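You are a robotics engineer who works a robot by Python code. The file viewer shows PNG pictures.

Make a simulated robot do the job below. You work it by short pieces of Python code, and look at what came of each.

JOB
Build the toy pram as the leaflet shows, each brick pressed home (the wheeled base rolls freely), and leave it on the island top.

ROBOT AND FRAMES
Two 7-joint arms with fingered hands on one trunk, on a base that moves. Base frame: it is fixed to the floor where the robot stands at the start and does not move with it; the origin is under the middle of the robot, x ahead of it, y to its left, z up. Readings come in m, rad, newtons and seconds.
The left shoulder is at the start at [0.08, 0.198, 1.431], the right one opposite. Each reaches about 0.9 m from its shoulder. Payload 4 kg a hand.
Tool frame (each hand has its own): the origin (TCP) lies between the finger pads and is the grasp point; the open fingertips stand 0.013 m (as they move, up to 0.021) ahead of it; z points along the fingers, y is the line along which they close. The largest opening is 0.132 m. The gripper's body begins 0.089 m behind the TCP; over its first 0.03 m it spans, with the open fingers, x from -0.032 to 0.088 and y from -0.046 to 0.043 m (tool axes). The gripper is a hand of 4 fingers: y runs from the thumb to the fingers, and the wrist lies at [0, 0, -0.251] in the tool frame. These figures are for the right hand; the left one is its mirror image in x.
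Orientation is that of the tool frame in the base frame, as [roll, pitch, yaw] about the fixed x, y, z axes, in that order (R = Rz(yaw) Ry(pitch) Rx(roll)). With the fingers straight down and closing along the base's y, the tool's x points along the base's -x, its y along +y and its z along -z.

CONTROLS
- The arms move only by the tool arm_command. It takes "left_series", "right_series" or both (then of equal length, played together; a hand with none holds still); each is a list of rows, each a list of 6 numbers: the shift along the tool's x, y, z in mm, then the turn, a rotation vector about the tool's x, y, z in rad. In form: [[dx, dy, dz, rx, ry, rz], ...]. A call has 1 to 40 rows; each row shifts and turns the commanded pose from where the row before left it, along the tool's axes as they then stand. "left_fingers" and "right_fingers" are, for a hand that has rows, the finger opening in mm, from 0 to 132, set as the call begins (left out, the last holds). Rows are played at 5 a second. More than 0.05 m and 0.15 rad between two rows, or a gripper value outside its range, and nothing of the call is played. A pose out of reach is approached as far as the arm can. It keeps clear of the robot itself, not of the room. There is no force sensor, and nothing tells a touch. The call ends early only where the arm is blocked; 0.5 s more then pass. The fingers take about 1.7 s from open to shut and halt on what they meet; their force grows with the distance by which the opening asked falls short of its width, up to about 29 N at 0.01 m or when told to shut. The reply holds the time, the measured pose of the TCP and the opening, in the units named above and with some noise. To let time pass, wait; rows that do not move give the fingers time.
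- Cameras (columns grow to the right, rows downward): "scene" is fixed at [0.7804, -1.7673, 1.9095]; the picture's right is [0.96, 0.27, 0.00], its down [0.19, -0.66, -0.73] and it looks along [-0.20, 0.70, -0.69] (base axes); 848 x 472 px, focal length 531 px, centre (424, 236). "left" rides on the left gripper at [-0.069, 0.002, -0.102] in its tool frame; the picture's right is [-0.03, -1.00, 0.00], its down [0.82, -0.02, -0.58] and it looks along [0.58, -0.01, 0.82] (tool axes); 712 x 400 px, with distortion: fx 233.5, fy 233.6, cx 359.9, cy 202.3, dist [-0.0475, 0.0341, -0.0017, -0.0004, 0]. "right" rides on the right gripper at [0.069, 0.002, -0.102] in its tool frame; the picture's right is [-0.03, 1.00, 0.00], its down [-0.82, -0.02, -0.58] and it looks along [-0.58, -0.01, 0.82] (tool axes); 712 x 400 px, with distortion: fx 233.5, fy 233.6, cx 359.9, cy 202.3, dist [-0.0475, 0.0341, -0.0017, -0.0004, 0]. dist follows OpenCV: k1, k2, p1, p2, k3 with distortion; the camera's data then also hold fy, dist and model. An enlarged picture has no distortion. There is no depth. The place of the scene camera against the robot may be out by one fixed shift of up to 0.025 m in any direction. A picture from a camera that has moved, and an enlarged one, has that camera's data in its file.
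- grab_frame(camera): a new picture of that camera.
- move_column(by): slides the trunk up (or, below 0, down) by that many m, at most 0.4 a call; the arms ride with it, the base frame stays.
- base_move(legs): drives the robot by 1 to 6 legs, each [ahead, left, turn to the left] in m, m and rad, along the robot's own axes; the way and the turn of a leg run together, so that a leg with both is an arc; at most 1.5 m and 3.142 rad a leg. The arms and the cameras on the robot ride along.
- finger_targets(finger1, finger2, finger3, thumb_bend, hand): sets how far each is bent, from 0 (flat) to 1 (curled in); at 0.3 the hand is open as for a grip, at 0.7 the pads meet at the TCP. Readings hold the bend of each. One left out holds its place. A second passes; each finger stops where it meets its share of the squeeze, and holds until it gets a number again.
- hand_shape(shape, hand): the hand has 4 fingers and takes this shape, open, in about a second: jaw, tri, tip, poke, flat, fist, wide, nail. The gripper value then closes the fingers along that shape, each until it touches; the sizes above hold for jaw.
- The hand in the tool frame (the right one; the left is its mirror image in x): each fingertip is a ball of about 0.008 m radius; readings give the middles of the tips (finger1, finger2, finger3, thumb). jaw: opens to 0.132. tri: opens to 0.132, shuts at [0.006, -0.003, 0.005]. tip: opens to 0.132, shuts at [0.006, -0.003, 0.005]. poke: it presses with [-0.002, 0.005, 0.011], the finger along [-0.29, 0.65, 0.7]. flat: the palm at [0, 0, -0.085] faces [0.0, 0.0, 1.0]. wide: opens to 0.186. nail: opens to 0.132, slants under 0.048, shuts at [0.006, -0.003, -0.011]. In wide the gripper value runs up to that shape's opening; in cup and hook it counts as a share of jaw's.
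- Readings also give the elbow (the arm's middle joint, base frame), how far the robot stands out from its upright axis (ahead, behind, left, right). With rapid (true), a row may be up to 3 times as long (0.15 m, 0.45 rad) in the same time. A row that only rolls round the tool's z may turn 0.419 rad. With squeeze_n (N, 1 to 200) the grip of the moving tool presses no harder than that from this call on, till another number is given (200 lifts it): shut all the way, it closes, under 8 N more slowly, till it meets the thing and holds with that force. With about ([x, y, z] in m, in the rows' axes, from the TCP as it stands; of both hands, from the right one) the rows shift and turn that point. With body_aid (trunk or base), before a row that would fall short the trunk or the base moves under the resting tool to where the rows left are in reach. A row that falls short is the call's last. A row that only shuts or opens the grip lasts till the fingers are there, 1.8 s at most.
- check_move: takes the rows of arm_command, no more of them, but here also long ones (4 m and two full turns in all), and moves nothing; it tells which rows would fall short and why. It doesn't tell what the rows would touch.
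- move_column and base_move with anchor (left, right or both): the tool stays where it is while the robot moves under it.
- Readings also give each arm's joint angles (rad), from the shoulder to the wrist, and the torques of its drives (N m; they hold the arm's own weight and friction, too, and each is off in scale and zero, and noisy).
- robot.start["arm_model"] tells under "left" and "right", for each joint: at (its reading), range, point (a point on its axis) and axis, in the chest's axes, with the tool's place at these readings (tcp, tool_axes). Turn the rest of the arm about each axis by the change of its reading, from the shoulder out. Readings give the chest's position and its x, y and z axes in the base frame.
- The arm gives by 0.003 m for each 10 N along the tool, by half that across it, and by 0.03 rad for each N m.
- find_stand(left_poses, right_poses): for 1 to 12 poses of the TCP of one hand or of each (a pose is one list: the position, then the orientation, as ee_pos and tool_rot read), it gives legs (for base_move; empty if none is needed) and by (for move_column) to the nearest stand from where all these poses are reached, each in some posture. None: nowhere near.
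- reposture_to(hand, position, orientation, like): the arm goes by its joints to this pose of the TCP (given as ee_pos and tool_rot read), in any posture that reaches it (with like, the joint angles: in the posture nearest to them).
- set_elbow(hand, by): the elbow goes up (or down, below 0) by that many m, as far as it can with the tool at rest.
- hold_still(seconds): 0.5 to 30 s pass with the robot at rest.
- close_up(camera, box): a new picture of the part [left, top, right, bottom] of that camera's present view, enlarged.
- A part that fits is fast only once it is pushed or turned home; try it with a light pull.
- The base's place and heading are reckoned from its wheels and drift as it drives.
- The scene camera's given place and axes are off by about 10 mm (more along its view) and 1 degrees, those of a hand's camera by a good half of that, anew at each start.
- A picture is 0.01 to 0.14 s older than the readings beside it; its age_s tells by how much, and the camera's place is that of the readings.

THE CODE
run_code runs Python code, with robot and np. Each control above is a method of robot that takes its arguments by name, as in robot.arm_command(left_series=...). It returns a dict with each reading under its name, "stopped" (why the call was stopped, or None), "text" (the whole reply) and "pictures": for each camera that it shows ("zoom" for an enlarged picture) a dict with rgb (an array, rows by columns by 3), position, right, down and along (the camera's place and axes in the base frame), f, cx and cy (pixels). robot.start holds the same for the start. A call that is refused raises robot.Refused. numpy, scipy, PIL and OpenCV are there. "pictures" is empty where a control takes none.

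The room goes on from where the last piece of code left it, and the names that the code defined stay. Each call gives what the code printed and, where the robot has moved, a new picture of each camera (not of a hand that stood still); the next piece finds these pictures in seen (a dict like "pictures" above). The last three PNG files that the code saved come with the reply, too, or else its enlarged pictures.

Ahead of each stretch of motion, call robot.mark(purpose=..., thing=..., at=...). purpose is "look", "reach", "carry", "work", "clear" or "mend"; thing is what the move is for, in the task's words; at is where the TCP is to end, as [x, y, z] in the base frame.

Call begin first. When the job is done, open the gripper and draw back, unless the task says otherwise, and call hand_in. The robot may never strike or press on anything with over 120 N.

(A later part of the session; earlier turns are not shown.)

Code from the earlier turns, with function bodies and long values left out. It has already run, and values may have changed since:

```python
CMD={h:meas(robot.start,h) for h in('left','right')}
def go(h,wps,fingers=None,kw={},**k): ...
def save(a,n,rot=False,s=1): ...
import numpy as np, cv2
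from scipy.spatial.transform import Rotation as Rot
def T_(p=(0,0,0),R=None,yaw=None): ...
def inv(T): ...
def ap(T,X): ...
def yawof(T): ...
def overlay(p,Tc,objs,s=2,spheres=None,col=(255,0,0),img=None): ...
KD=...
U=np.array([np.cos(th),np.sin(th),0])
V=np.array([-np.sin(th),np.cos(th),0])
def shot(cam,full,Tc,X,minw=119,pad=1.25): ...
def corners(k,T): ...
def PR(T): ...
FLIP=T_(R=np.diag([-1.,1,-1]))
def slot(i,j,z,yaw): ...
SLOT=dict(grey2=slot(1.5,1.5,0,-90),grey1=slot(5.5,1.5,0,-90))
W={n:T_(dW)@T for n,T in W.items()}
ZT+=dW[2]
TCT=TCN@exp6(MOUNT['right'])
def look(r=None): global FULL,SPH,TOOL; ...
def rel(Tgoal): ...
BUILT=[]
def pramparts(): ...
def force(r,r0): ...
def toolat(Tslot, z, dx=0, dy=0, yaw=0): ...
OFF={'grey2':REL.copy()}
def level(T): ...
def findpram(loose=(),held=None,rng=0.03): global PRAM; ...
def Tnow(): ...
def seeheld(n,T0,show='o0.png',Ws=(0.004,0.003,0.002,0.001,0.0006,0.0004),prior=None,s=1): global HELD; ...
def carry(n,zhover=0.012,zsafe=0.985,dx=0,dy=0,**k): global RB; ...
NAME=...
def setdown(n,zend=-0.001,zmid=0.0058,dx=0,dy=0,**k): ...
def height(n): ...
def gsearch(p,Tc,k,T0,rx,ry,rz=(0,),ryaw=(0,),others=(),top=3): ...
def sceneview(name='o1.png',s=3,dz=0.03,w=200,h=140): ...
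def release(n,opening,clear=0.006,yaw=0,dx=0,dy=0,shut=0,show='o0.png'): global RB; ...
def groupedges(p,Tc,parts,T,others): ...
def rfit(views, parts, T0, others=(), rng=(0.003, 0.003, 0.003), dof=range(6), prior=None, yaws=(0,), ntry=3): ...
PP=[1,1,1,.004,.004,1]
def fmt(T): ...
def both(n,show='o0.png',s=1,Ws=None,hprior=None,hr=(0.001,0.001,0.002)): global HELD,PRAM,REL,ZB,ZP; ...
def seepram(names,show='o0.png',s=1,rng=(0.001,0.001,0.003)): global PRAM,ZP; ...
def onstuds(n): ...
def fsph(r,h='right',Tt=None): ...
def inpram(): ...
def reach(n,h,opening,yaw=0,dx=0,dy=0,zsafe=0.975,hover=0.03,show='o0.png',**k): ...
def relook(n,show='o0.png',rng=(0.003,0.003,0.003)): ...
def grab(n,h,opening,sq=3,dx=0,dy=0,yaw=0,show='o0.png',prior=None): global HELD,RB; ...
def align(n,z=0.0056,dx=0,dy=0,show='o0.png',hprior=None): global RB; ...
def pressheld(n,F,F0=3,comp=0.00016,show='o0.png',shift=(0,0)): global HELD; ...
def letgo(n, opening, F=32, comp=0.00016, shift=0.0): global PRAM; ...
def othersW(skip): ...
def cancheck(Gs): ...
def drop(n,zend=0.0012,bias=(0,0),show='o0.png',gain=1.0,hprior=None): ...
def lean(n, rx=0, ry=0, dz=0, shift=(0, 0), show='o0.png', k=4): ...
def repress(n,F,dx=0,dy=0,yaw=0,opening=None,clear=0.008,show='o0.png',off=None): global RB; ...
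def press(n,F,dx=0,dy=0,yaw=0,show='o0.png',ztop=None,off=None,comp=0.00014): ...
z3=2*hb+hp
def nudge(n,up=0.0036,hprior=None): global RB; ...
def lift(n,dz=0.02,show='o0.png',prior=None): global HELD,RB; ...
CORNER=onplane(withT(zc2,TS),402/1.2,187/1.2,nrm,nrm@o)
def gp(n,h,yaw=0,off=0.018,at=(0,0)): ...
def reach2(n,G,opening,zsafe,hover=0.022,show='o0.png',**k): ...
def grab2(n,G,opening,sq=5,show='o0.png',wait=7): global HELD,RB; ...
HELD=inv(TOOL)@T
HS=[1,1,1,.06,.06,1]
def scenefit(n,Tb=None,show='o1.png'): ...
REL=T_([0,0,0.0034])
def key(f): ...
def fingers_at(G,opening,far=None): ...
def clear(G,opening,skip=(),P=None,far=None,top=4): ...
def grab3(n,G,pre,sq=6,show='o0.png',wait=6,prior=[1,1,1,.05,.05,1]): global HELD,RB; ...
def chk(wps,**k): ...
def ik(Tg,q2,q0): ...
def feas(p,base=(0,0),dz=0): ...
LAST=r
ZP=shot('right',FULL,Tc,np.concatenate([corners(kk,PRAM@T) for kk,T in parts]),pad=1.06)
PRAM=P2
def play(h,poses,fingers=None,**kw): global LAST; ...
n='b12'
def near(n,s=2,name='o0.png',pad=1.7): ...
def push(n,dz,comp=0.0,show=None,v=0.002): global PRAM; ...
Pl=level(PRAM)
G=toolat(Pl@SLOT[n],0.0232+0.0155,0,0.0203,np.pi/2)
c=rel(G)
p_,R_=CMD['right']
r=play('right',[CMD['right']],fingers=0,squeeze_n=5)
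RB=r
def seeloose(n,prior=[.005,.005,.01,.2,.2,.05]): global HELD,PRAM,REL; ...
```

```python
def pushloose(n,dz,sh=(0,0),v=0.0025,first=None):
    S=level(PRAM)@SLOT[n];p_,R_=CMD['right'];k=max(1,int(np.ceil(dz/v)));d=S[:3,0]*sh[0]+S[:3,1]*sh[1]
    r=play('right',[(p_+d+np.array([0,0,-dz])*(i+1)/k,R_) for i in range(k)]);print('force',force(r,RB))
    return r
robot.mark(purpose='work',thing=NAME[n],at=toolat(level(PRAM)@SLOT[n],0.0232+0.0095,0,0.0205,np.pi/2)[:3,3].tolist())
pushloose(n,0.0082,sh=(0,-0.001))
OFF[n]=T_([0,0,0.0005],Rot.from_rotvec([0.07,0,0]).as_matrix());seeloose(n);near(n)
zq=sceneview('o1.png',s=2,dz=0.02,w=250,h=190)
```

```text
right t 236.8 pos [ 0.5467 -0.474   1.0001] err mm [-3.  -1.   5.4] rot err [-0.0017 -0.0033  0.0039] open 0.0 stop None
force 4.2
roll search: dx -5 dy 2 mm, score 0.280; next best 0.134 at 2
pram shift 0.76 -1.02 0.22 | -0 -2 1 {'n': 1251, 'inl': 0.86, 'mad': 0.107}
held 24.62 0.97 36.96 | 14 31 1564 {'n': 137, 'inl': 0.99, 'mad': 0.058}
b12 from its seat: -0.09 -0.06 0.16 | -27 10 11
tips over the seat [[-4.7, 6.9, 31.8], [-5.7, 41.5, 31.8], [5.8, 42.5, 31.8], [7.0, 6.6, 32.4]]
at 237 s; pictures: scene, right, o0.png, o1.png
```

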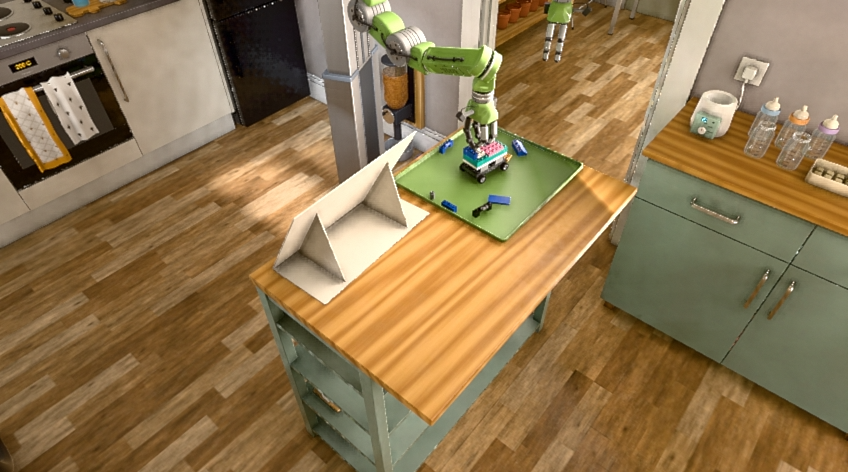

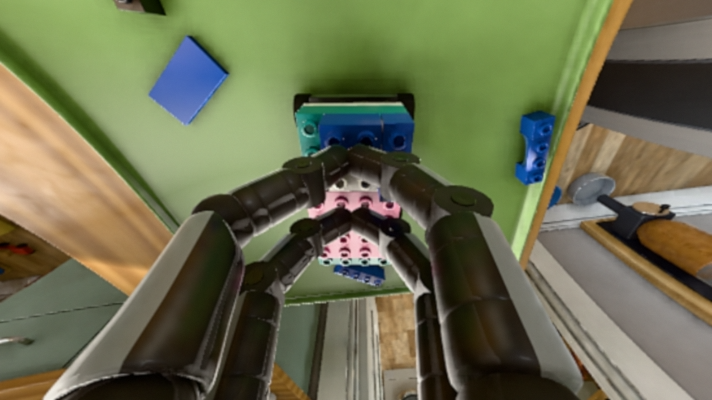

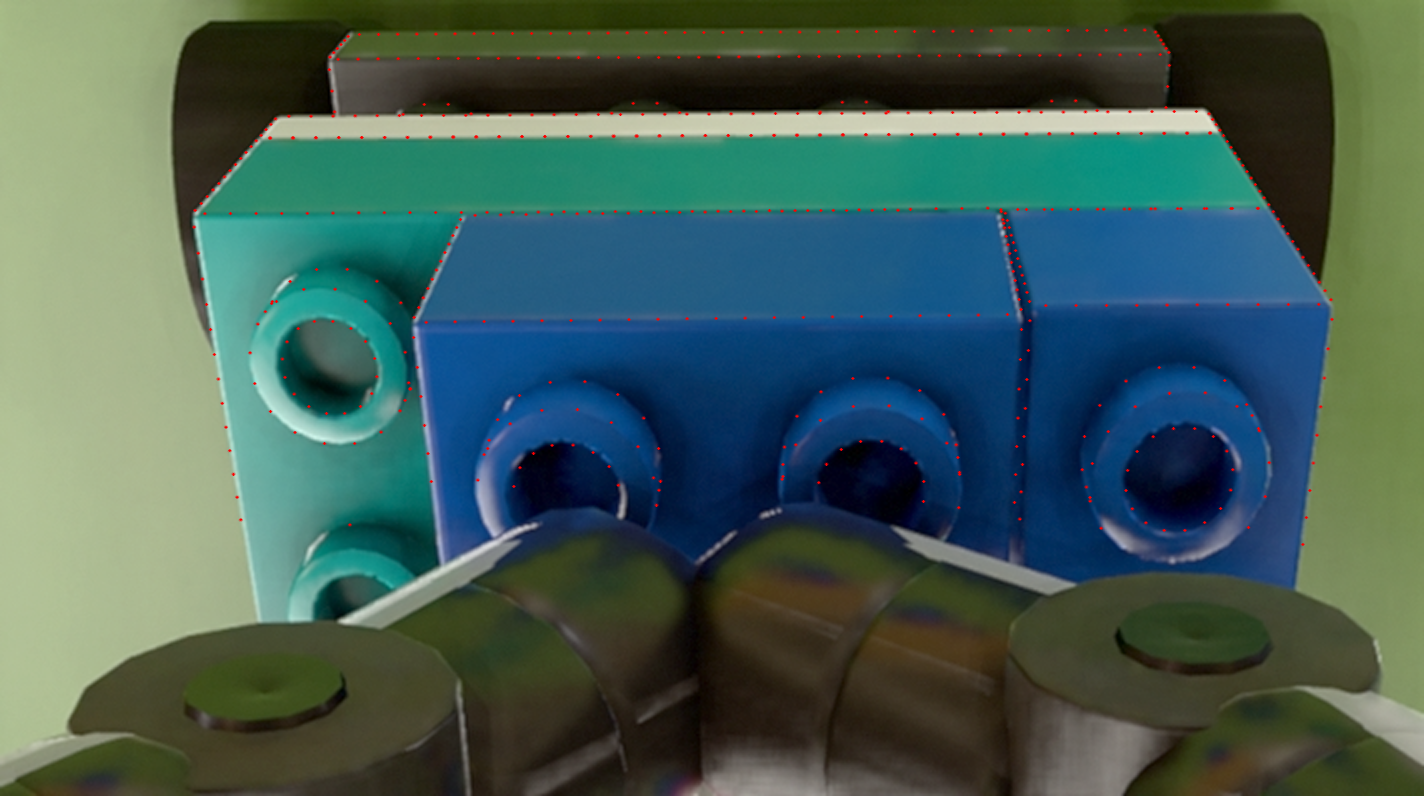

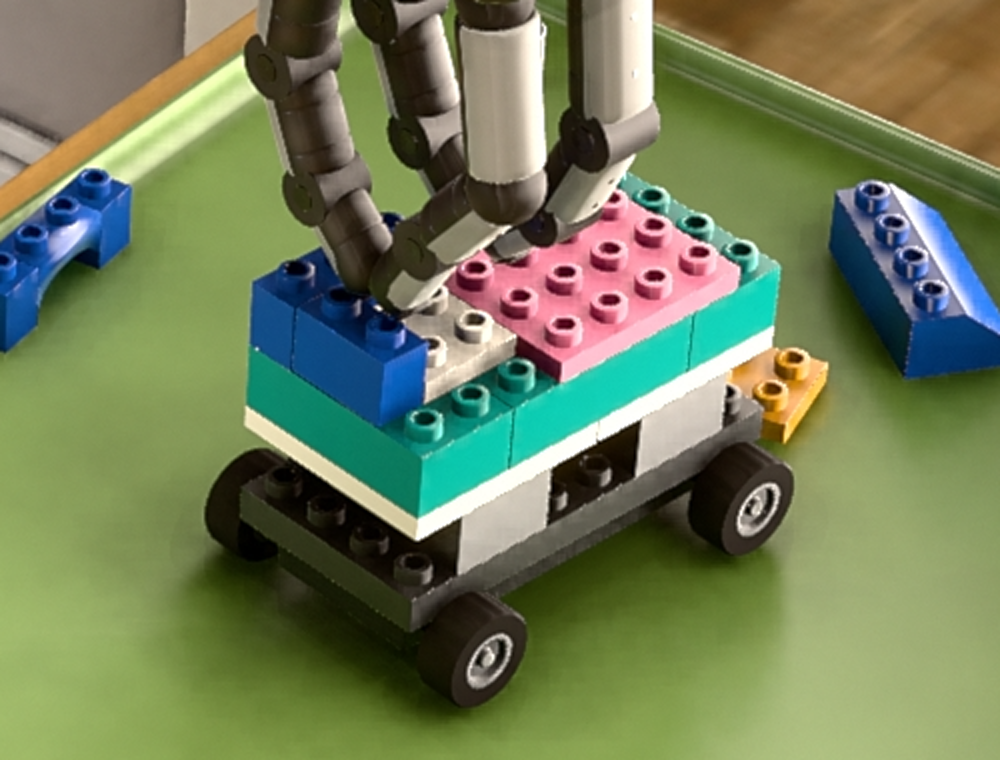

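```python
pushloose(n,0.0026)
OFF[n]=T_([0,0,0.0001]);seeloose(n);near(n)
zq=sceneview('o1.png',s=2,dz=0.02,w=250,h=190)
```

```text
right t 237.5 pos [ 0.5486 -0.4729  0.9978] err mm [-1.1  0.1  5.7] rot err [-0.0046 -0.004   0.0039] open 0.0 stop None
force 6.5
roll search: dx 1 dy 0 mm, score 0.380; next best 0.129 at 8
pram shift 0.60 -0.12 -0.27 | 1 -2 1 {'n': 1263, 'inl': 0.86, 'mad': 0.107}
held 23.85 1.31 36.78 | -7 -1 1574 {'n': 129, 'inl': 0.99, 'mad': 0.03}
b12 from its seat: -0.08 0.15 -0.27 | 5 1 1
tips over the seat [[-4.6, 5.6, 30.6], [-5.4, 41.0, 31.1], [6.1, 42.0, 31.1], [6.0, 5.6, 32.1]]
at 238 s; pictures: scene, o0.png, o1.png
```

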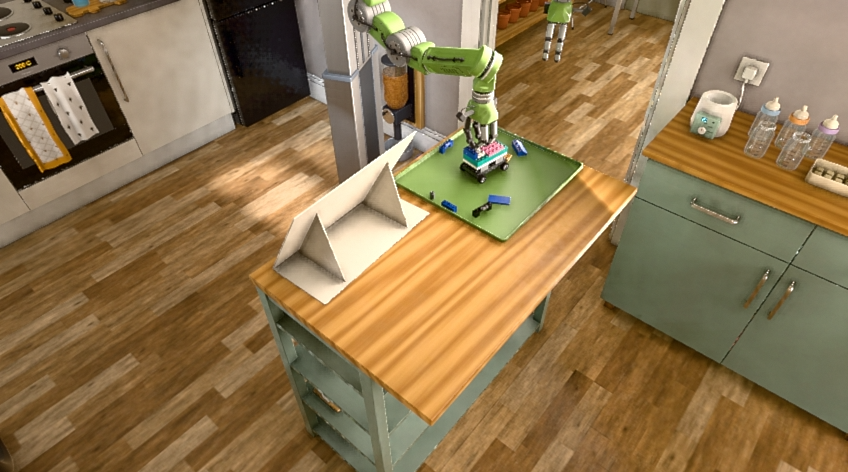

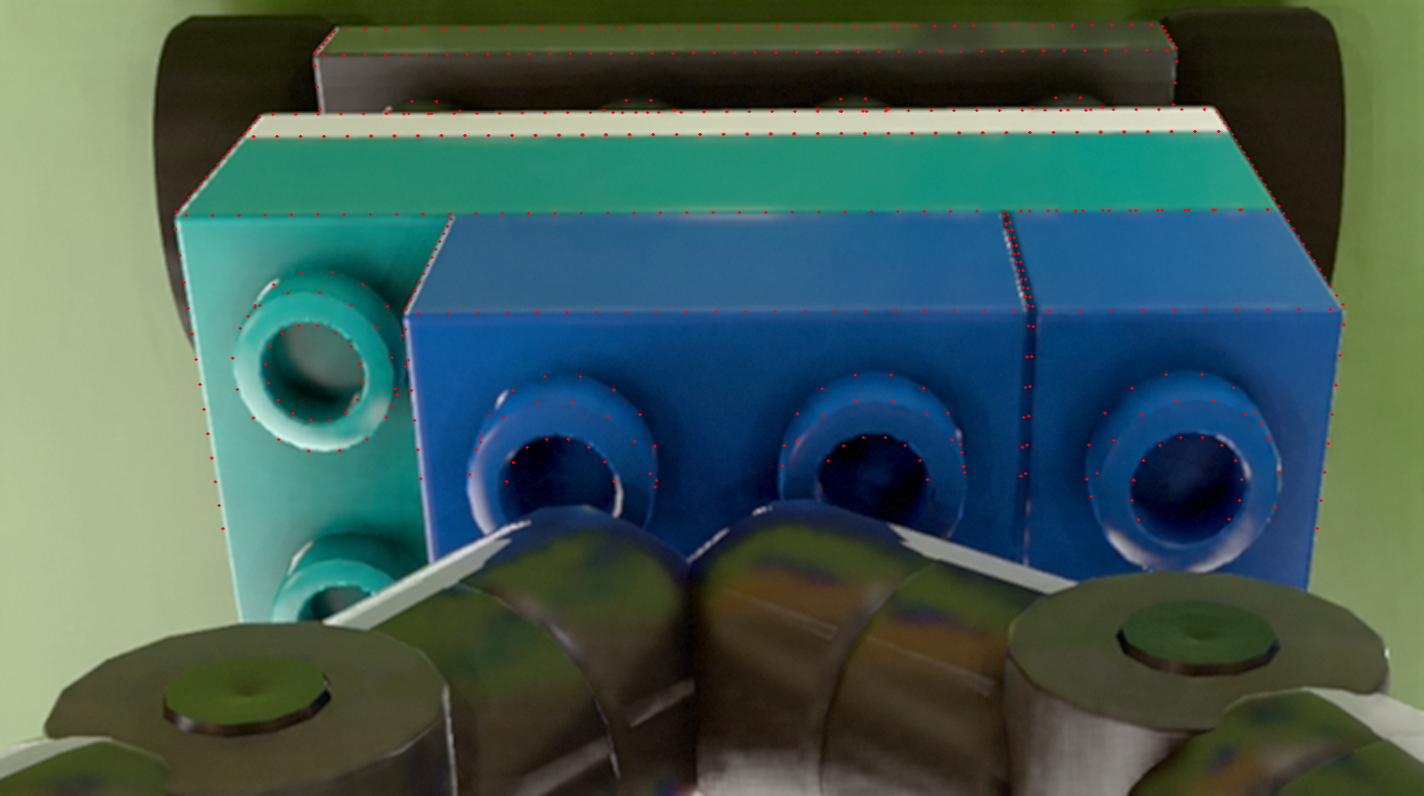

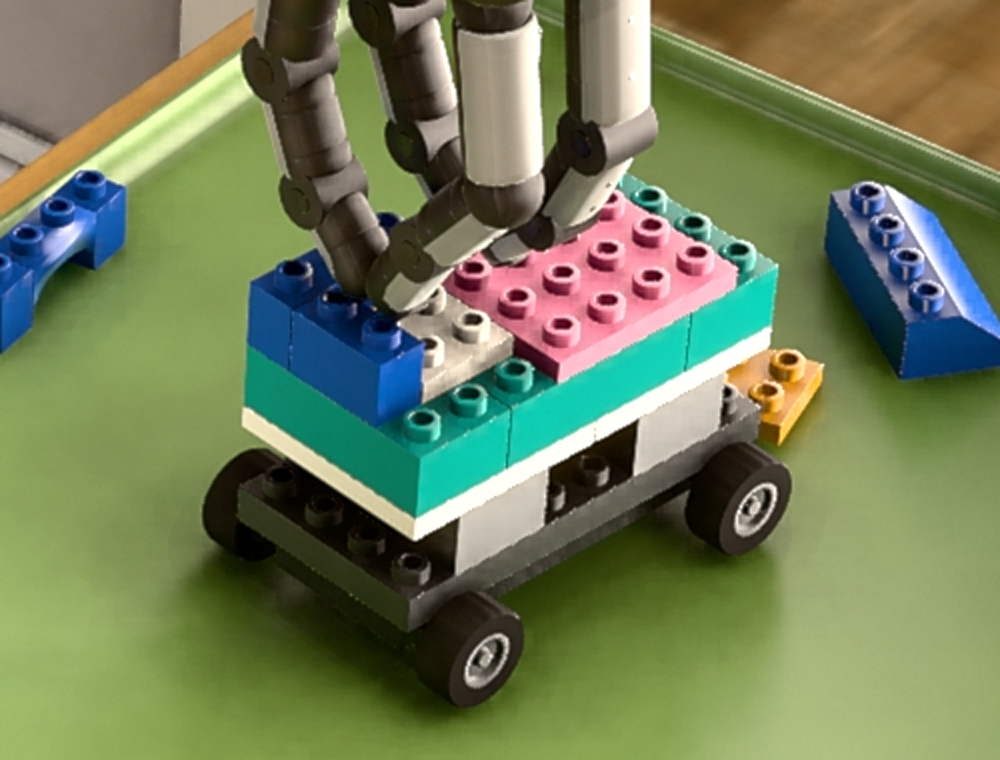

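```python
BUILT.append('b12');OFF['b12']=np.eye(4)
n='b13b';SLOT[n]=slot(1,0,z3,0)
G=gp(n,0.0298,yaw=np.pi/2,off=0.0175);print(G[:3,3],np.degrees(yawof(G@FLIP)))
clear(G,32,[n])
for nm,x in(('cam',[0.088,0,-0.102]),('camL',[0.088,0.02,-0.102]),('camR',[0.088,-0.02,-0.102]),('body',[0.035,-0.046,-0.1]),('wrist',[0,0,-0.251])):
    w=ap(G,x);print(nm,'u %.3f v %.3f z %.3f'%(w[:2]@U[:2],w[:2]@V[:2],w[2]))
print('corner',CORNER[:2]@U[:2],CORNER[:2]@V[:2],CORNER[2])
cancheck([T_([0,0,0.09])@G,G])
```

```text
[ 0.51552012 -0.64090594  0.92057959] 65.01727594463297
clearance [(20.2, 'round2'), (26.1, 'karch'), (66.9, 'tile'), (102.2, 'w44a')] | wrist u v z 0.73 -0.378 1.172
cam u 0.728 v -0.466 z 1.023
camL u 0.709 v -0.466 z 1.023
camR u 0.748 v -0.467 z 1.023
body u 0.776 v -0.414 z 1.021
wrist u 0.730 v -0.378 z 1.172
corner 0.6534992821160399 -0.4443585535184225 1.145686760268608
every row is in reach
at 238 s; pictures: scene
```

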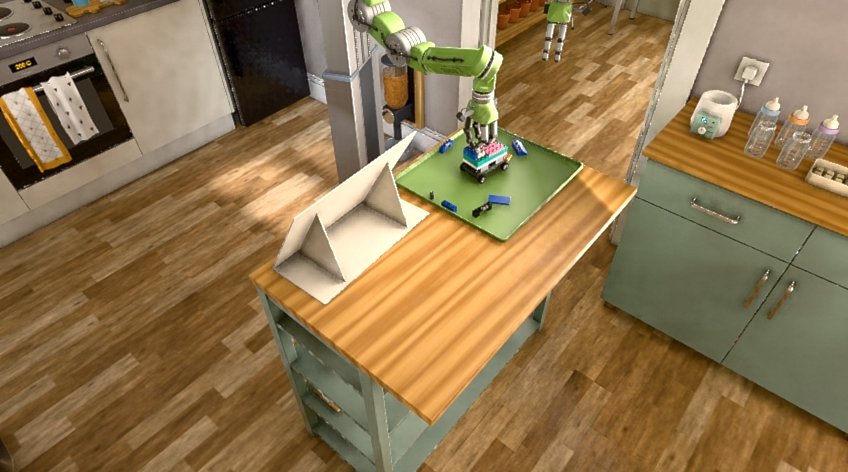

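```python
T=reach2(n,G,32,1.012,hover=0.024,kw=dict(squeeze_n=9),v=0.036)
print(T[2,3]-ZT,LAST['right_joint angles'])
```

```text
right t 239.8 pos [ 0.5151 -0.6428  0.9473] err mm [-1.1 -1.2  4.5] rot err [-0.002  -0.0003 -0.0062] open 0.0323 stop None
b13b shift -0.53 -0.31 -1.00 | 0 0 4 {'n': 267, 'inl': 0.92, 'mad': 0.091} in tool [15.9  0.7 61.9]
-0.0010002108427823453 [0.824, 0.166, 0.909, 0.565, 2.473, 2.009, -1.045]
at 240 s; pictures: scene, right, o0.png
```

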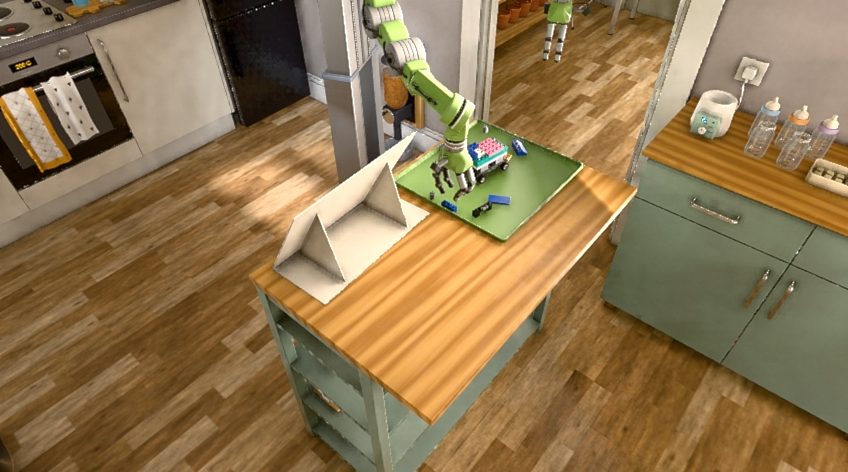

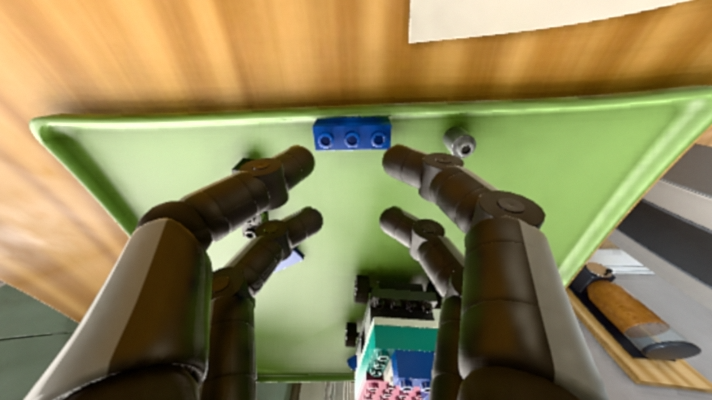

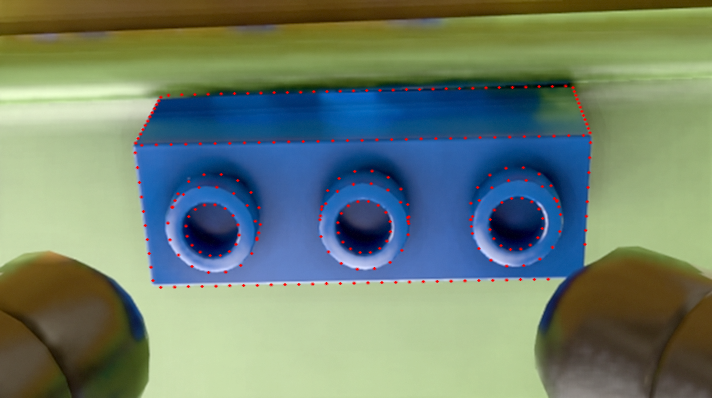

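```python
grab3(n,gp(n,0.0298,yaw=np.pi/2,off=0.018),None,sq=8,show='o1.png')
t=np.array(LAST['right_fingertips'])*1000
if 18.5<(t[0,1]-t[3,1])/2<22.5: ok=lift(n,0.016,prior=[1,1,1,.1,.1,1])
```

```text
right t 240.9 pos [ 0.514  -0.6397  0.92  ] err mm [-2.1 -0.4  4.3] rot err [ 0.0016 -0.005  -0.0006] open 0.0322 stop None
tips [[18.4, 24.5, 4.6], [-18.2, 23.7, 4.9], [-17.6, -24.0, 5.1], [18.4, -24.3, 4.3]]
right t 242.6 pos [ 0.5135 -0.6402  0.9205] err mm [-2.6 -0.9  4.8] rot err [-0.0052 -0.003  -0.0016] open 0.0149 stop None
force 4.1 tips [[18.7, 21.1, 4.4], [-18.4, 6.5, 4.8], [-18.6, -4.6, 5.3], [18.1, -18.1, 4.4]]
held 18.09 0.84 36.71 | 10 13 1580 {'n': 172, 'inl': 0.92, 'mad': 0.068}
right t 243.6 pos [ 0.5153 -0.6406  0.9358] err mm [-0.8 -1.3  4.1] rot err [ 0.0002 -0.0055 -0.0006] open 0.014 stop None
tips [[17.6, 21.6, 5.7], [-17.8, 5.6, 4.0], [-18.6, -4.6, 5.3], [18.1, -18.1, 4.4]]
held True scores 0.70 / on the tray 0.20
held 17.98 0.50 36.99 | 15 -5 1581 {'n': 177, 'inl': 0.97, 'mad': 0.046}
at 244 s; pictures: scene, right, o1.png, o0.png
```

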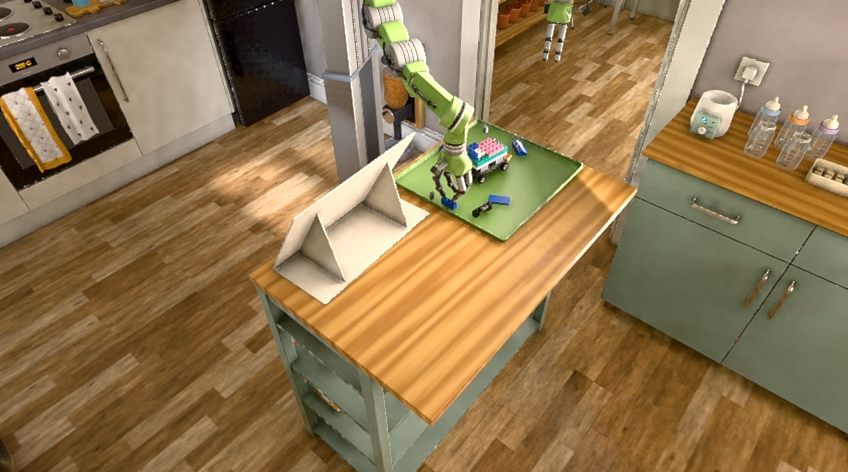

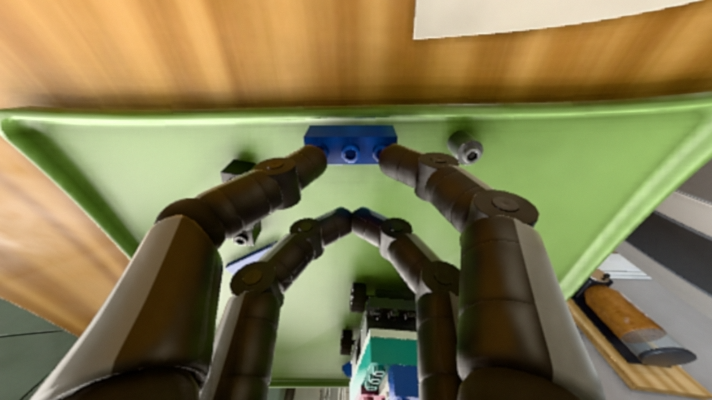

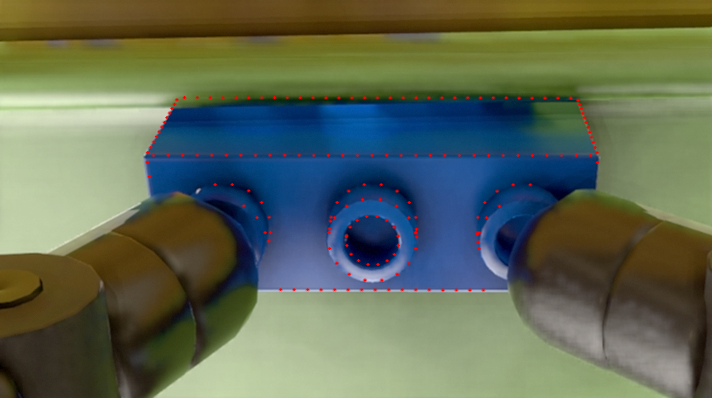

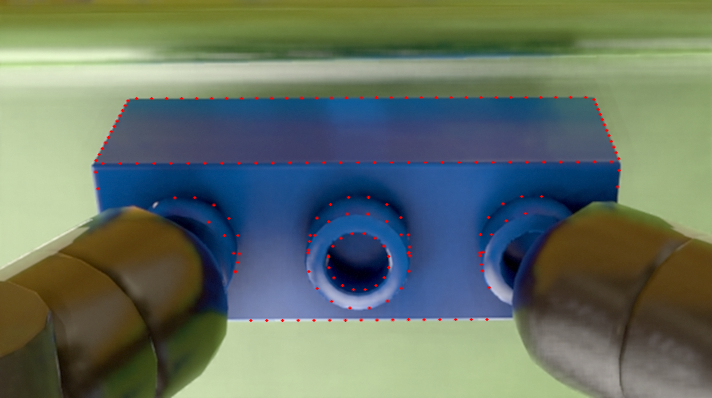

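```python
SLOT[n]=slot(1,0,z3,180)
Gt=level(PRAM)@SLOT[n]@inv(HELD);print(Gt[:3,3],np.degrees(yawof(Gt@FLIP)))
r=carry(n,zhover=0.013,zsafe=1.02,dx=0.004,dy=0.005,v=0.032,w=0.12)
print(r['right_joint angles'])
del W[n];look();findpram(held=n,rng=0.02);both(n,hprior=HS,s=1.5)
```

```text
[ 0.57769744 -0.50263458  0.99972035] -33.1975686761163
right t 247.9 pos [ 0.5793 -0.5101  1.0144] err mm [-1.  -0.7  3.5] rot err [-0.001  -0.0022  0.0008] open 0.0139 stop None
tips [ 21.6   5.7   5.6   4.   -4.6   5.3 -18.1   4.4]
[0.536, 0.054, 0.885, 0.993, 2.182, 2.485, 0.648]
roll search: dx -2 dy 0 mm, score 0.336; next best 0.205 at 13
pram shift 0.30 -0.75 0.01 | 2 0 -0 {'n': 1984, 'inl': 0.92, 'mad': 0.073}
held 18.53 0.60 36.64 | 19 17 1575 {'n': 176, 'inl': 0.99, 'mad': 0.052}
b13b from its seat: 4.44 3.92 14.82 | -14 10 6
at 248 s; pictures: scene, right, o0.png
```

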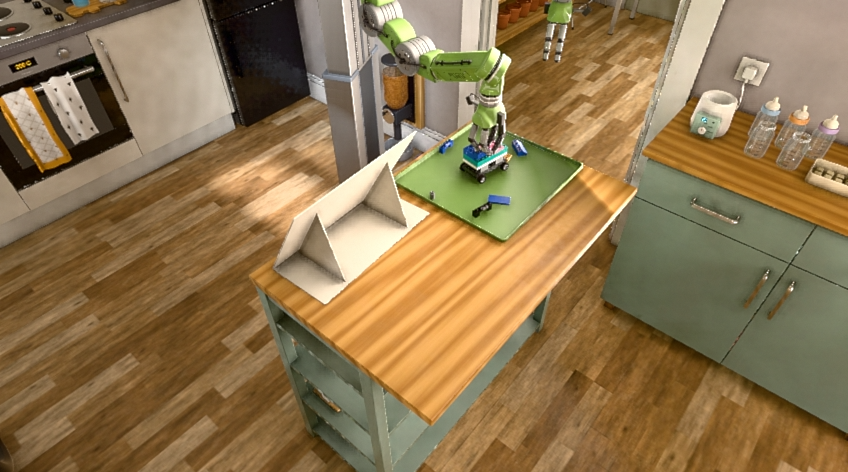

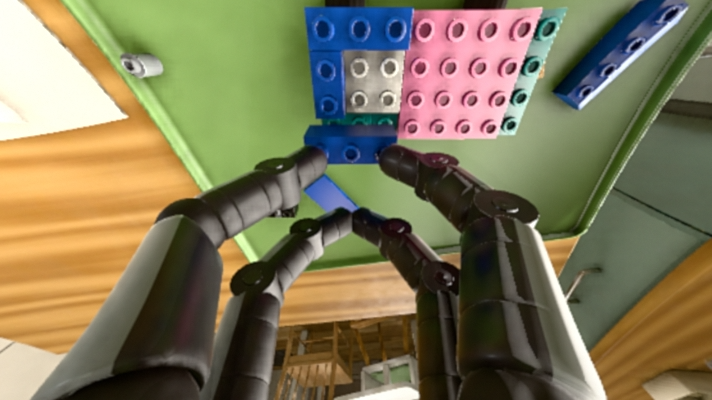

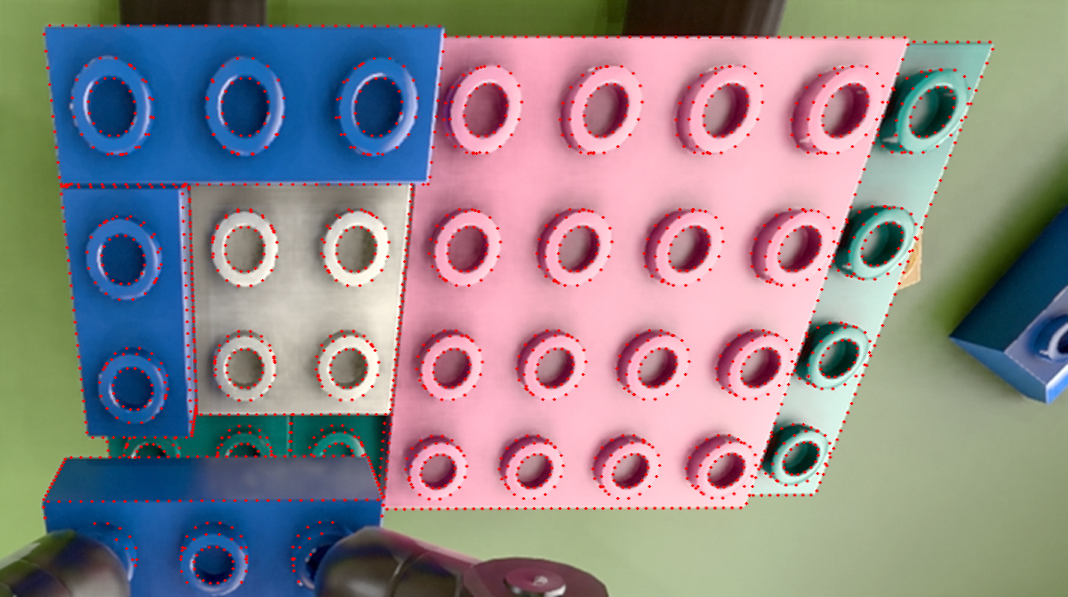

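```python
def both(n,show='o0.png',s=1,Ws=None,hprior=None,hr=(0.001,0.001,0.002)):
    global HELD,PRAM,REL,ZB,ZP
    Tc=TOOL@TCT;Tb=TOOL@HELD;k=KD[n];parts=pramparts();P0=level(PRAM);pw=[(kk,P0@T) for kk,T in parts]
    ZB=shot('right',FULL,Tc,corners(k,Tb),pad=1.25)
    ZP=shot('right',FULL,Tc,np.concatenate([corners(kk,T) for kk,T in pw[-7:]]),pad=1.06)
    P2,ip=rfit([(ZP,Tc),(ZB,Tc)],parts,P0,others=[(k,Tb)],rng=(0.004,0.004,0.003),prior=PP)
    Tb,ib=rfit([(ZB,Tc)],[(k,np.eye(4))],Tb,others=[(kk,P2@T@T_([0,0,0.0])) for kk,T in parts],rng=hr,dof=range(5 if k=='round' else 6),prior=hprior)
    print('pram shift',fmt(inv(P0)@P2),ip);PRAM=P2
    HELD=inv(TOOL)@Tb;REL=inv(PRAM@SLOT[n])@Tb
    print('held',fmt(T_(HELD[:3,3],HELD[:3,:3]@FLIP[:3,:3])),ib)
    print(n,'from its seat:',fmt(REL))
    if show:save(overlay(ZP,Tc,[(kk,PRAM@T) for kk,T in parts]+[(k,Tb)],spheres=SPH,s=s),show)
align(n,z=0.0068,dx=0.0005,dy=0.001,hprior=HS,show=None);near(n,pad=1.4)
```

```text
right t 248.7 pos [ 0.5772 -0.5044  1.0071] err mm [-2.6 -0.4  3.9] rot err [ 0.0011  0.0023 -0.0016] open 0.0139 stop None
pram shift 0.30 0.02 -0.10 | 2 -1 1 {'n': 1856, 'inl': 0.93, 'mad': 0.067}
held 18.44 0.54 37.05 | 22 19 1576 {'n': 160, 'inl': 0.99, 'mad': 0.057}
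b13b from its seat: 0.89 0.64 6.95 | -7 -2 -4
at 249 s; pictures: scene, right, o0.png
```

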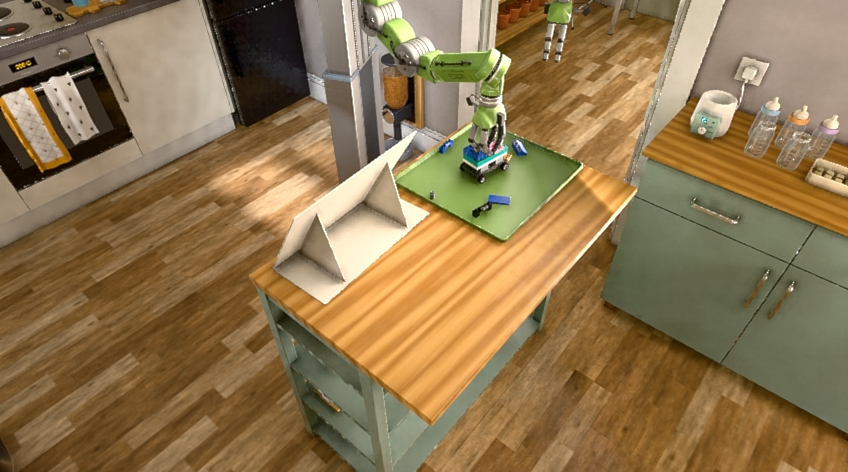

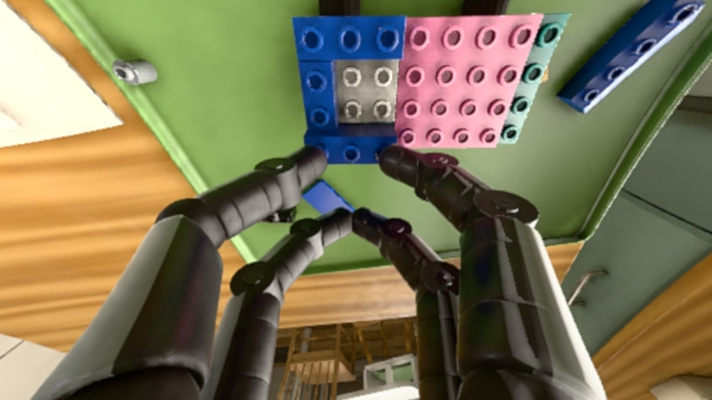

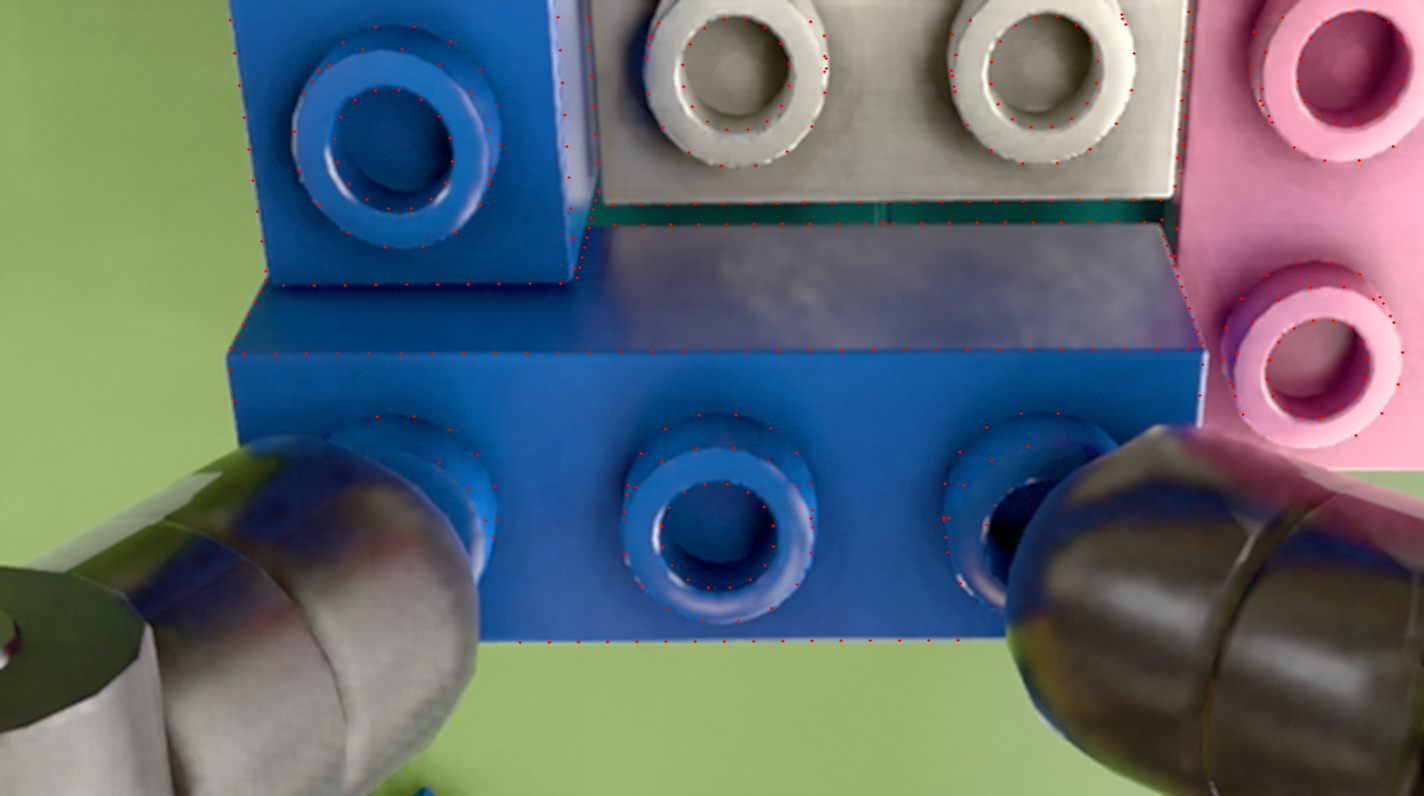

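```python
align(n,z=0.0048,dx=0.0001,dy=0.0002,hprior=HS,show=None)
ok=drop(n,zend=0.0012,bias=(0,0.0001),hprior=HS,show=None);near(n,pad=1.4)
zq=sceneview('o1.png',s=3,dz=0.045,w=170,h=110)
```

```text
right t 249.2 pos [ 0.5783 -0.5033  1.0051] err mm [-1.3 -0.3  4. ] rot err [-0.0038 -0.001  -0.0056] open 0.0139 stop None
pram shift 1.44 -0.21 0.24 | 2 1 -1 {'n': 1849, 'inl': 0.93, 'mad': 0.068}
held 18.43 0.46 37.07 | 27 17 1574 {'n': 150, 'inl': 0.99, 'mad': 0.051}
b13b from its seat: 0.46 0.34 4.37 | 2 -5 -3
right t 250.2 pos [ 0.5771 -0.502   1.0011] err mm [-2.6  0.6  3.4] rot err [-0.0042 -0.0083  0.0017] open 0.0139 stop None
force 1.4
pram shift 0.60 1.07 -2.11 | 2 0 1 {'n': 1833, 'inl': 0.93, 'mad': 0.066}
held 18.83 0.50 37.09 | 37 30 1577 {'n': 136, 'inl': 0.99, 'mad': 0.058}
b13b from its seat: 0.11 0.26 2.01 | -8 4 3
captured True
at 250 s; pictures: scene, right, o0.png, o1.png
```

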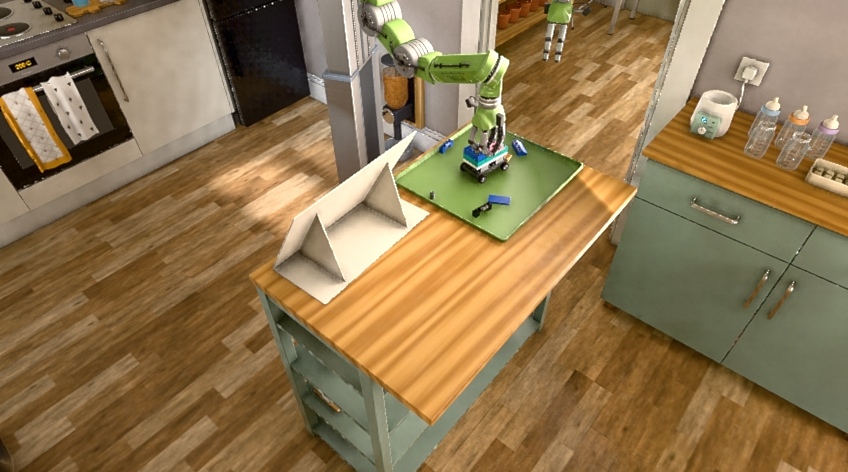

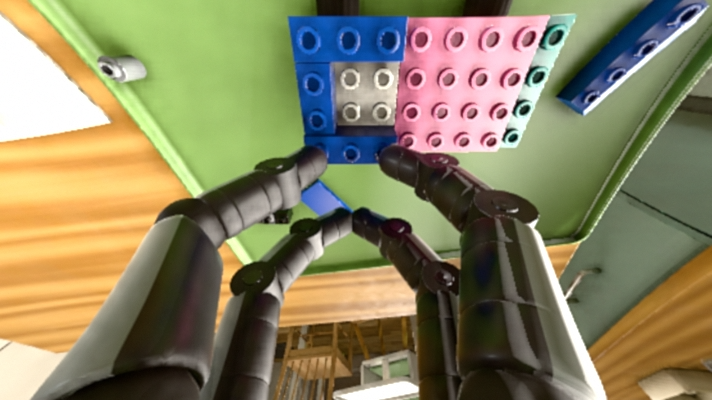

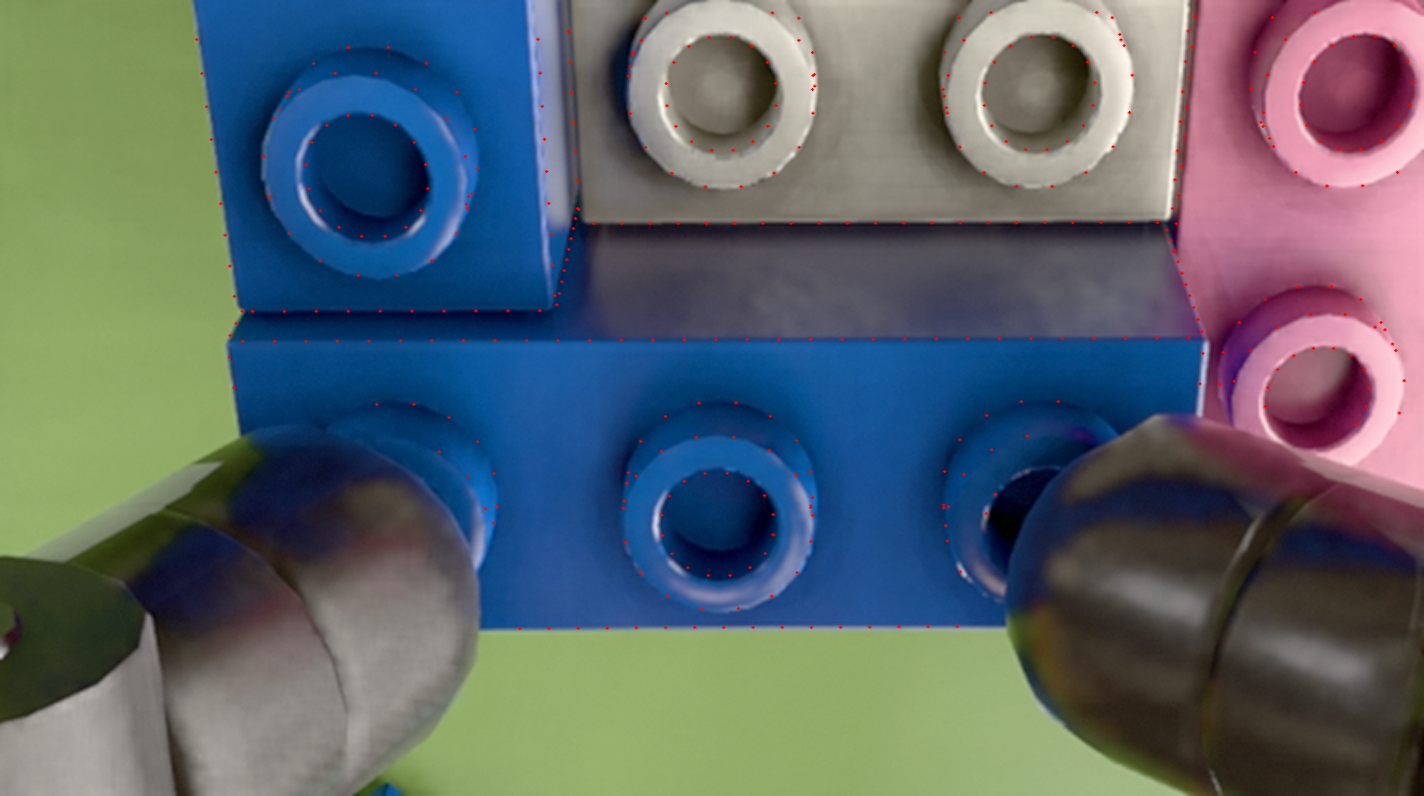

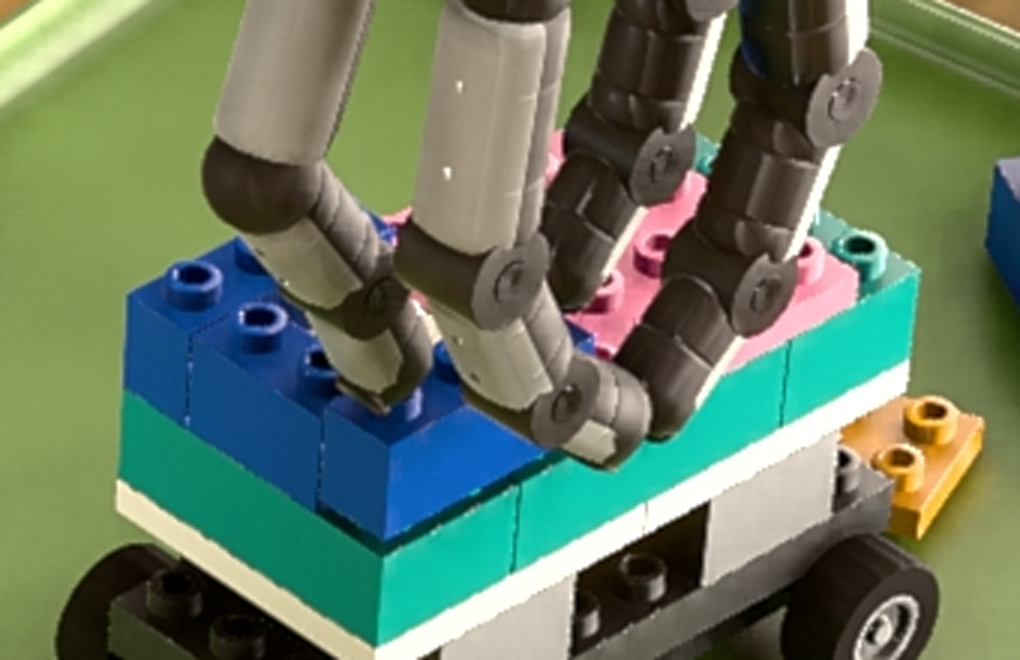

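```python
REL=T_([0,0,0.0031])
pressheld(n,16,F0=2,comp=0.00008,shift=(0,0.001))
zq=sceneview('o1.png',s=3,dz=0.045,w=170,h=110)
```

```text
right t 251.2 pos [ 0.5773 -0.5026  0.9979] err mm [-0.9  0.4 11.1] rot err [-0.0072 -0.0111  0.0017] open 0.0141 stop None
force 15.0 tips [[18.2, 22.3, 5.3], [-17.8, 5.6, 4.0], [-18.6, -4.6, 5.3], [18.1, -18.1, 4.4]]
roll search: dx -1 dy 0 mm, score 0.344; next best 0.219 at 12
pram shift -0.46 -0.37 1.70 | 3 -1 1 {'n': 1806, 'inl': 0.93, 'mad': 0.067}
b13b from its seat: 0.21 0.18 -1.13 | -18 -7 1 {'n': 132, 'inl': 0.98, 'mad': 0.057}
tips middle over the pram [-39.4 -42.1  75.9]
at 251 s; pictures: scene, right, o0.png, o1.png
```

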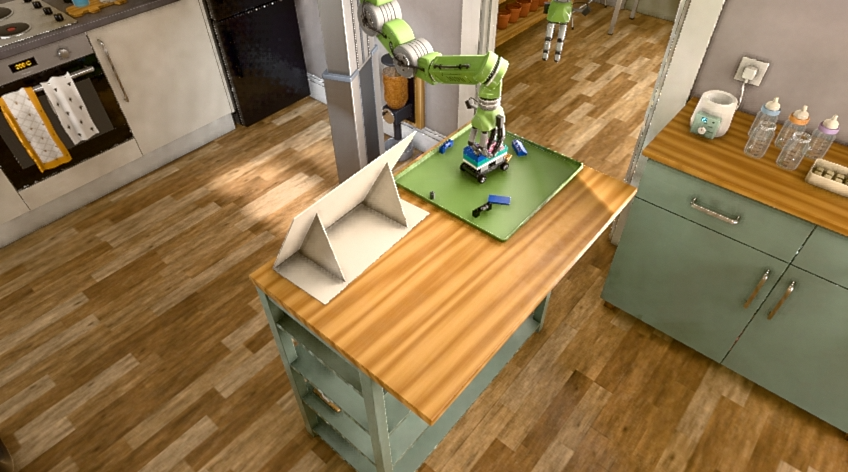

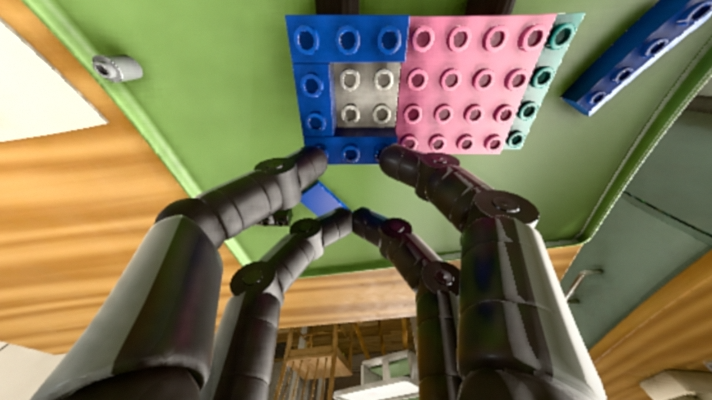

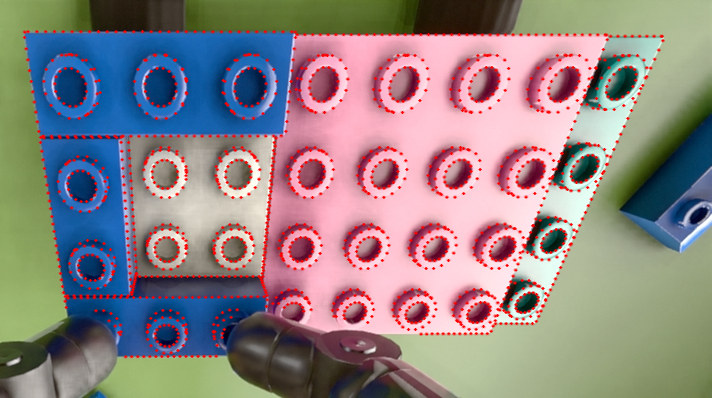

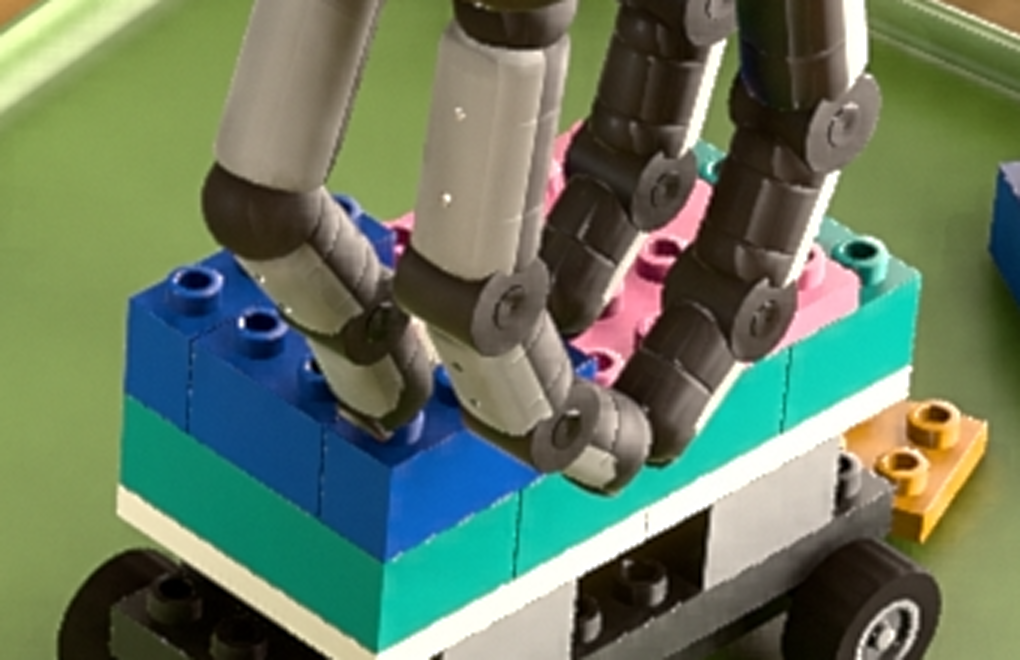

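```python
BIAS=np.array([-0.0015,-0.0004,0.0035]);RBIAS=Rot.from_rotvec([0,-0.003,-0.001]).as_matrix()
letgo(n,37,F=15,comp=0.00008,shift=-0.035)
look();findpram(rng=0.02);OFF[n]=np.eye(4);seepram([n],None);near(n,pad=1.5)
inpram()
zq=sceneview('o1.png',s=2,dz=0.02,w=300,h=190)
```

```text
right t 252.5 pos [ 0.5596 -0.5321  0.9984] err mm [ 0.1 -1.   4.4] rot err [-0.0059 -0.0072 -0.0014] open 0.014 stop None
right t 253.9 pos [ 0.5583 -0.5317  0.999 ] err mm [-1.2 -0.6  5. ] rot err [-0.0081 -0.007  -0.0004] open 0.0393 stop None
roll search: dx -10 dy -2 mm, score 0.318; next best 0.166 at 3
pram shift 2.32 0.82 0.74 | 1 -0 -2 {'n': 1855, 'inl': 0.92, 'mad': 0.073}
b13b from its seat: 0.41 -0.04 -0.75 | -22 -14 -2 {'n': 186, 'inl': 0.94, 'mad': 0.055}
tips middle over the pram [-33.4 -40.6  76. ]
round1 x 187..209 y 142..164 yaw 1
barch x -4..61 y 149..181 yaw 72
slope x 178..236 y -33..38 yaw 119
orange x 120..162 y -18..24 yaw -11
round2 x -179..-157 y -9..13 yaw -75
tile x -58..7 y -170..-100 yaw 5
karch x -132..-68 y -148..-131 yaw 55
at 255 s; pictures: scene, right, o0.png, o1.png
```

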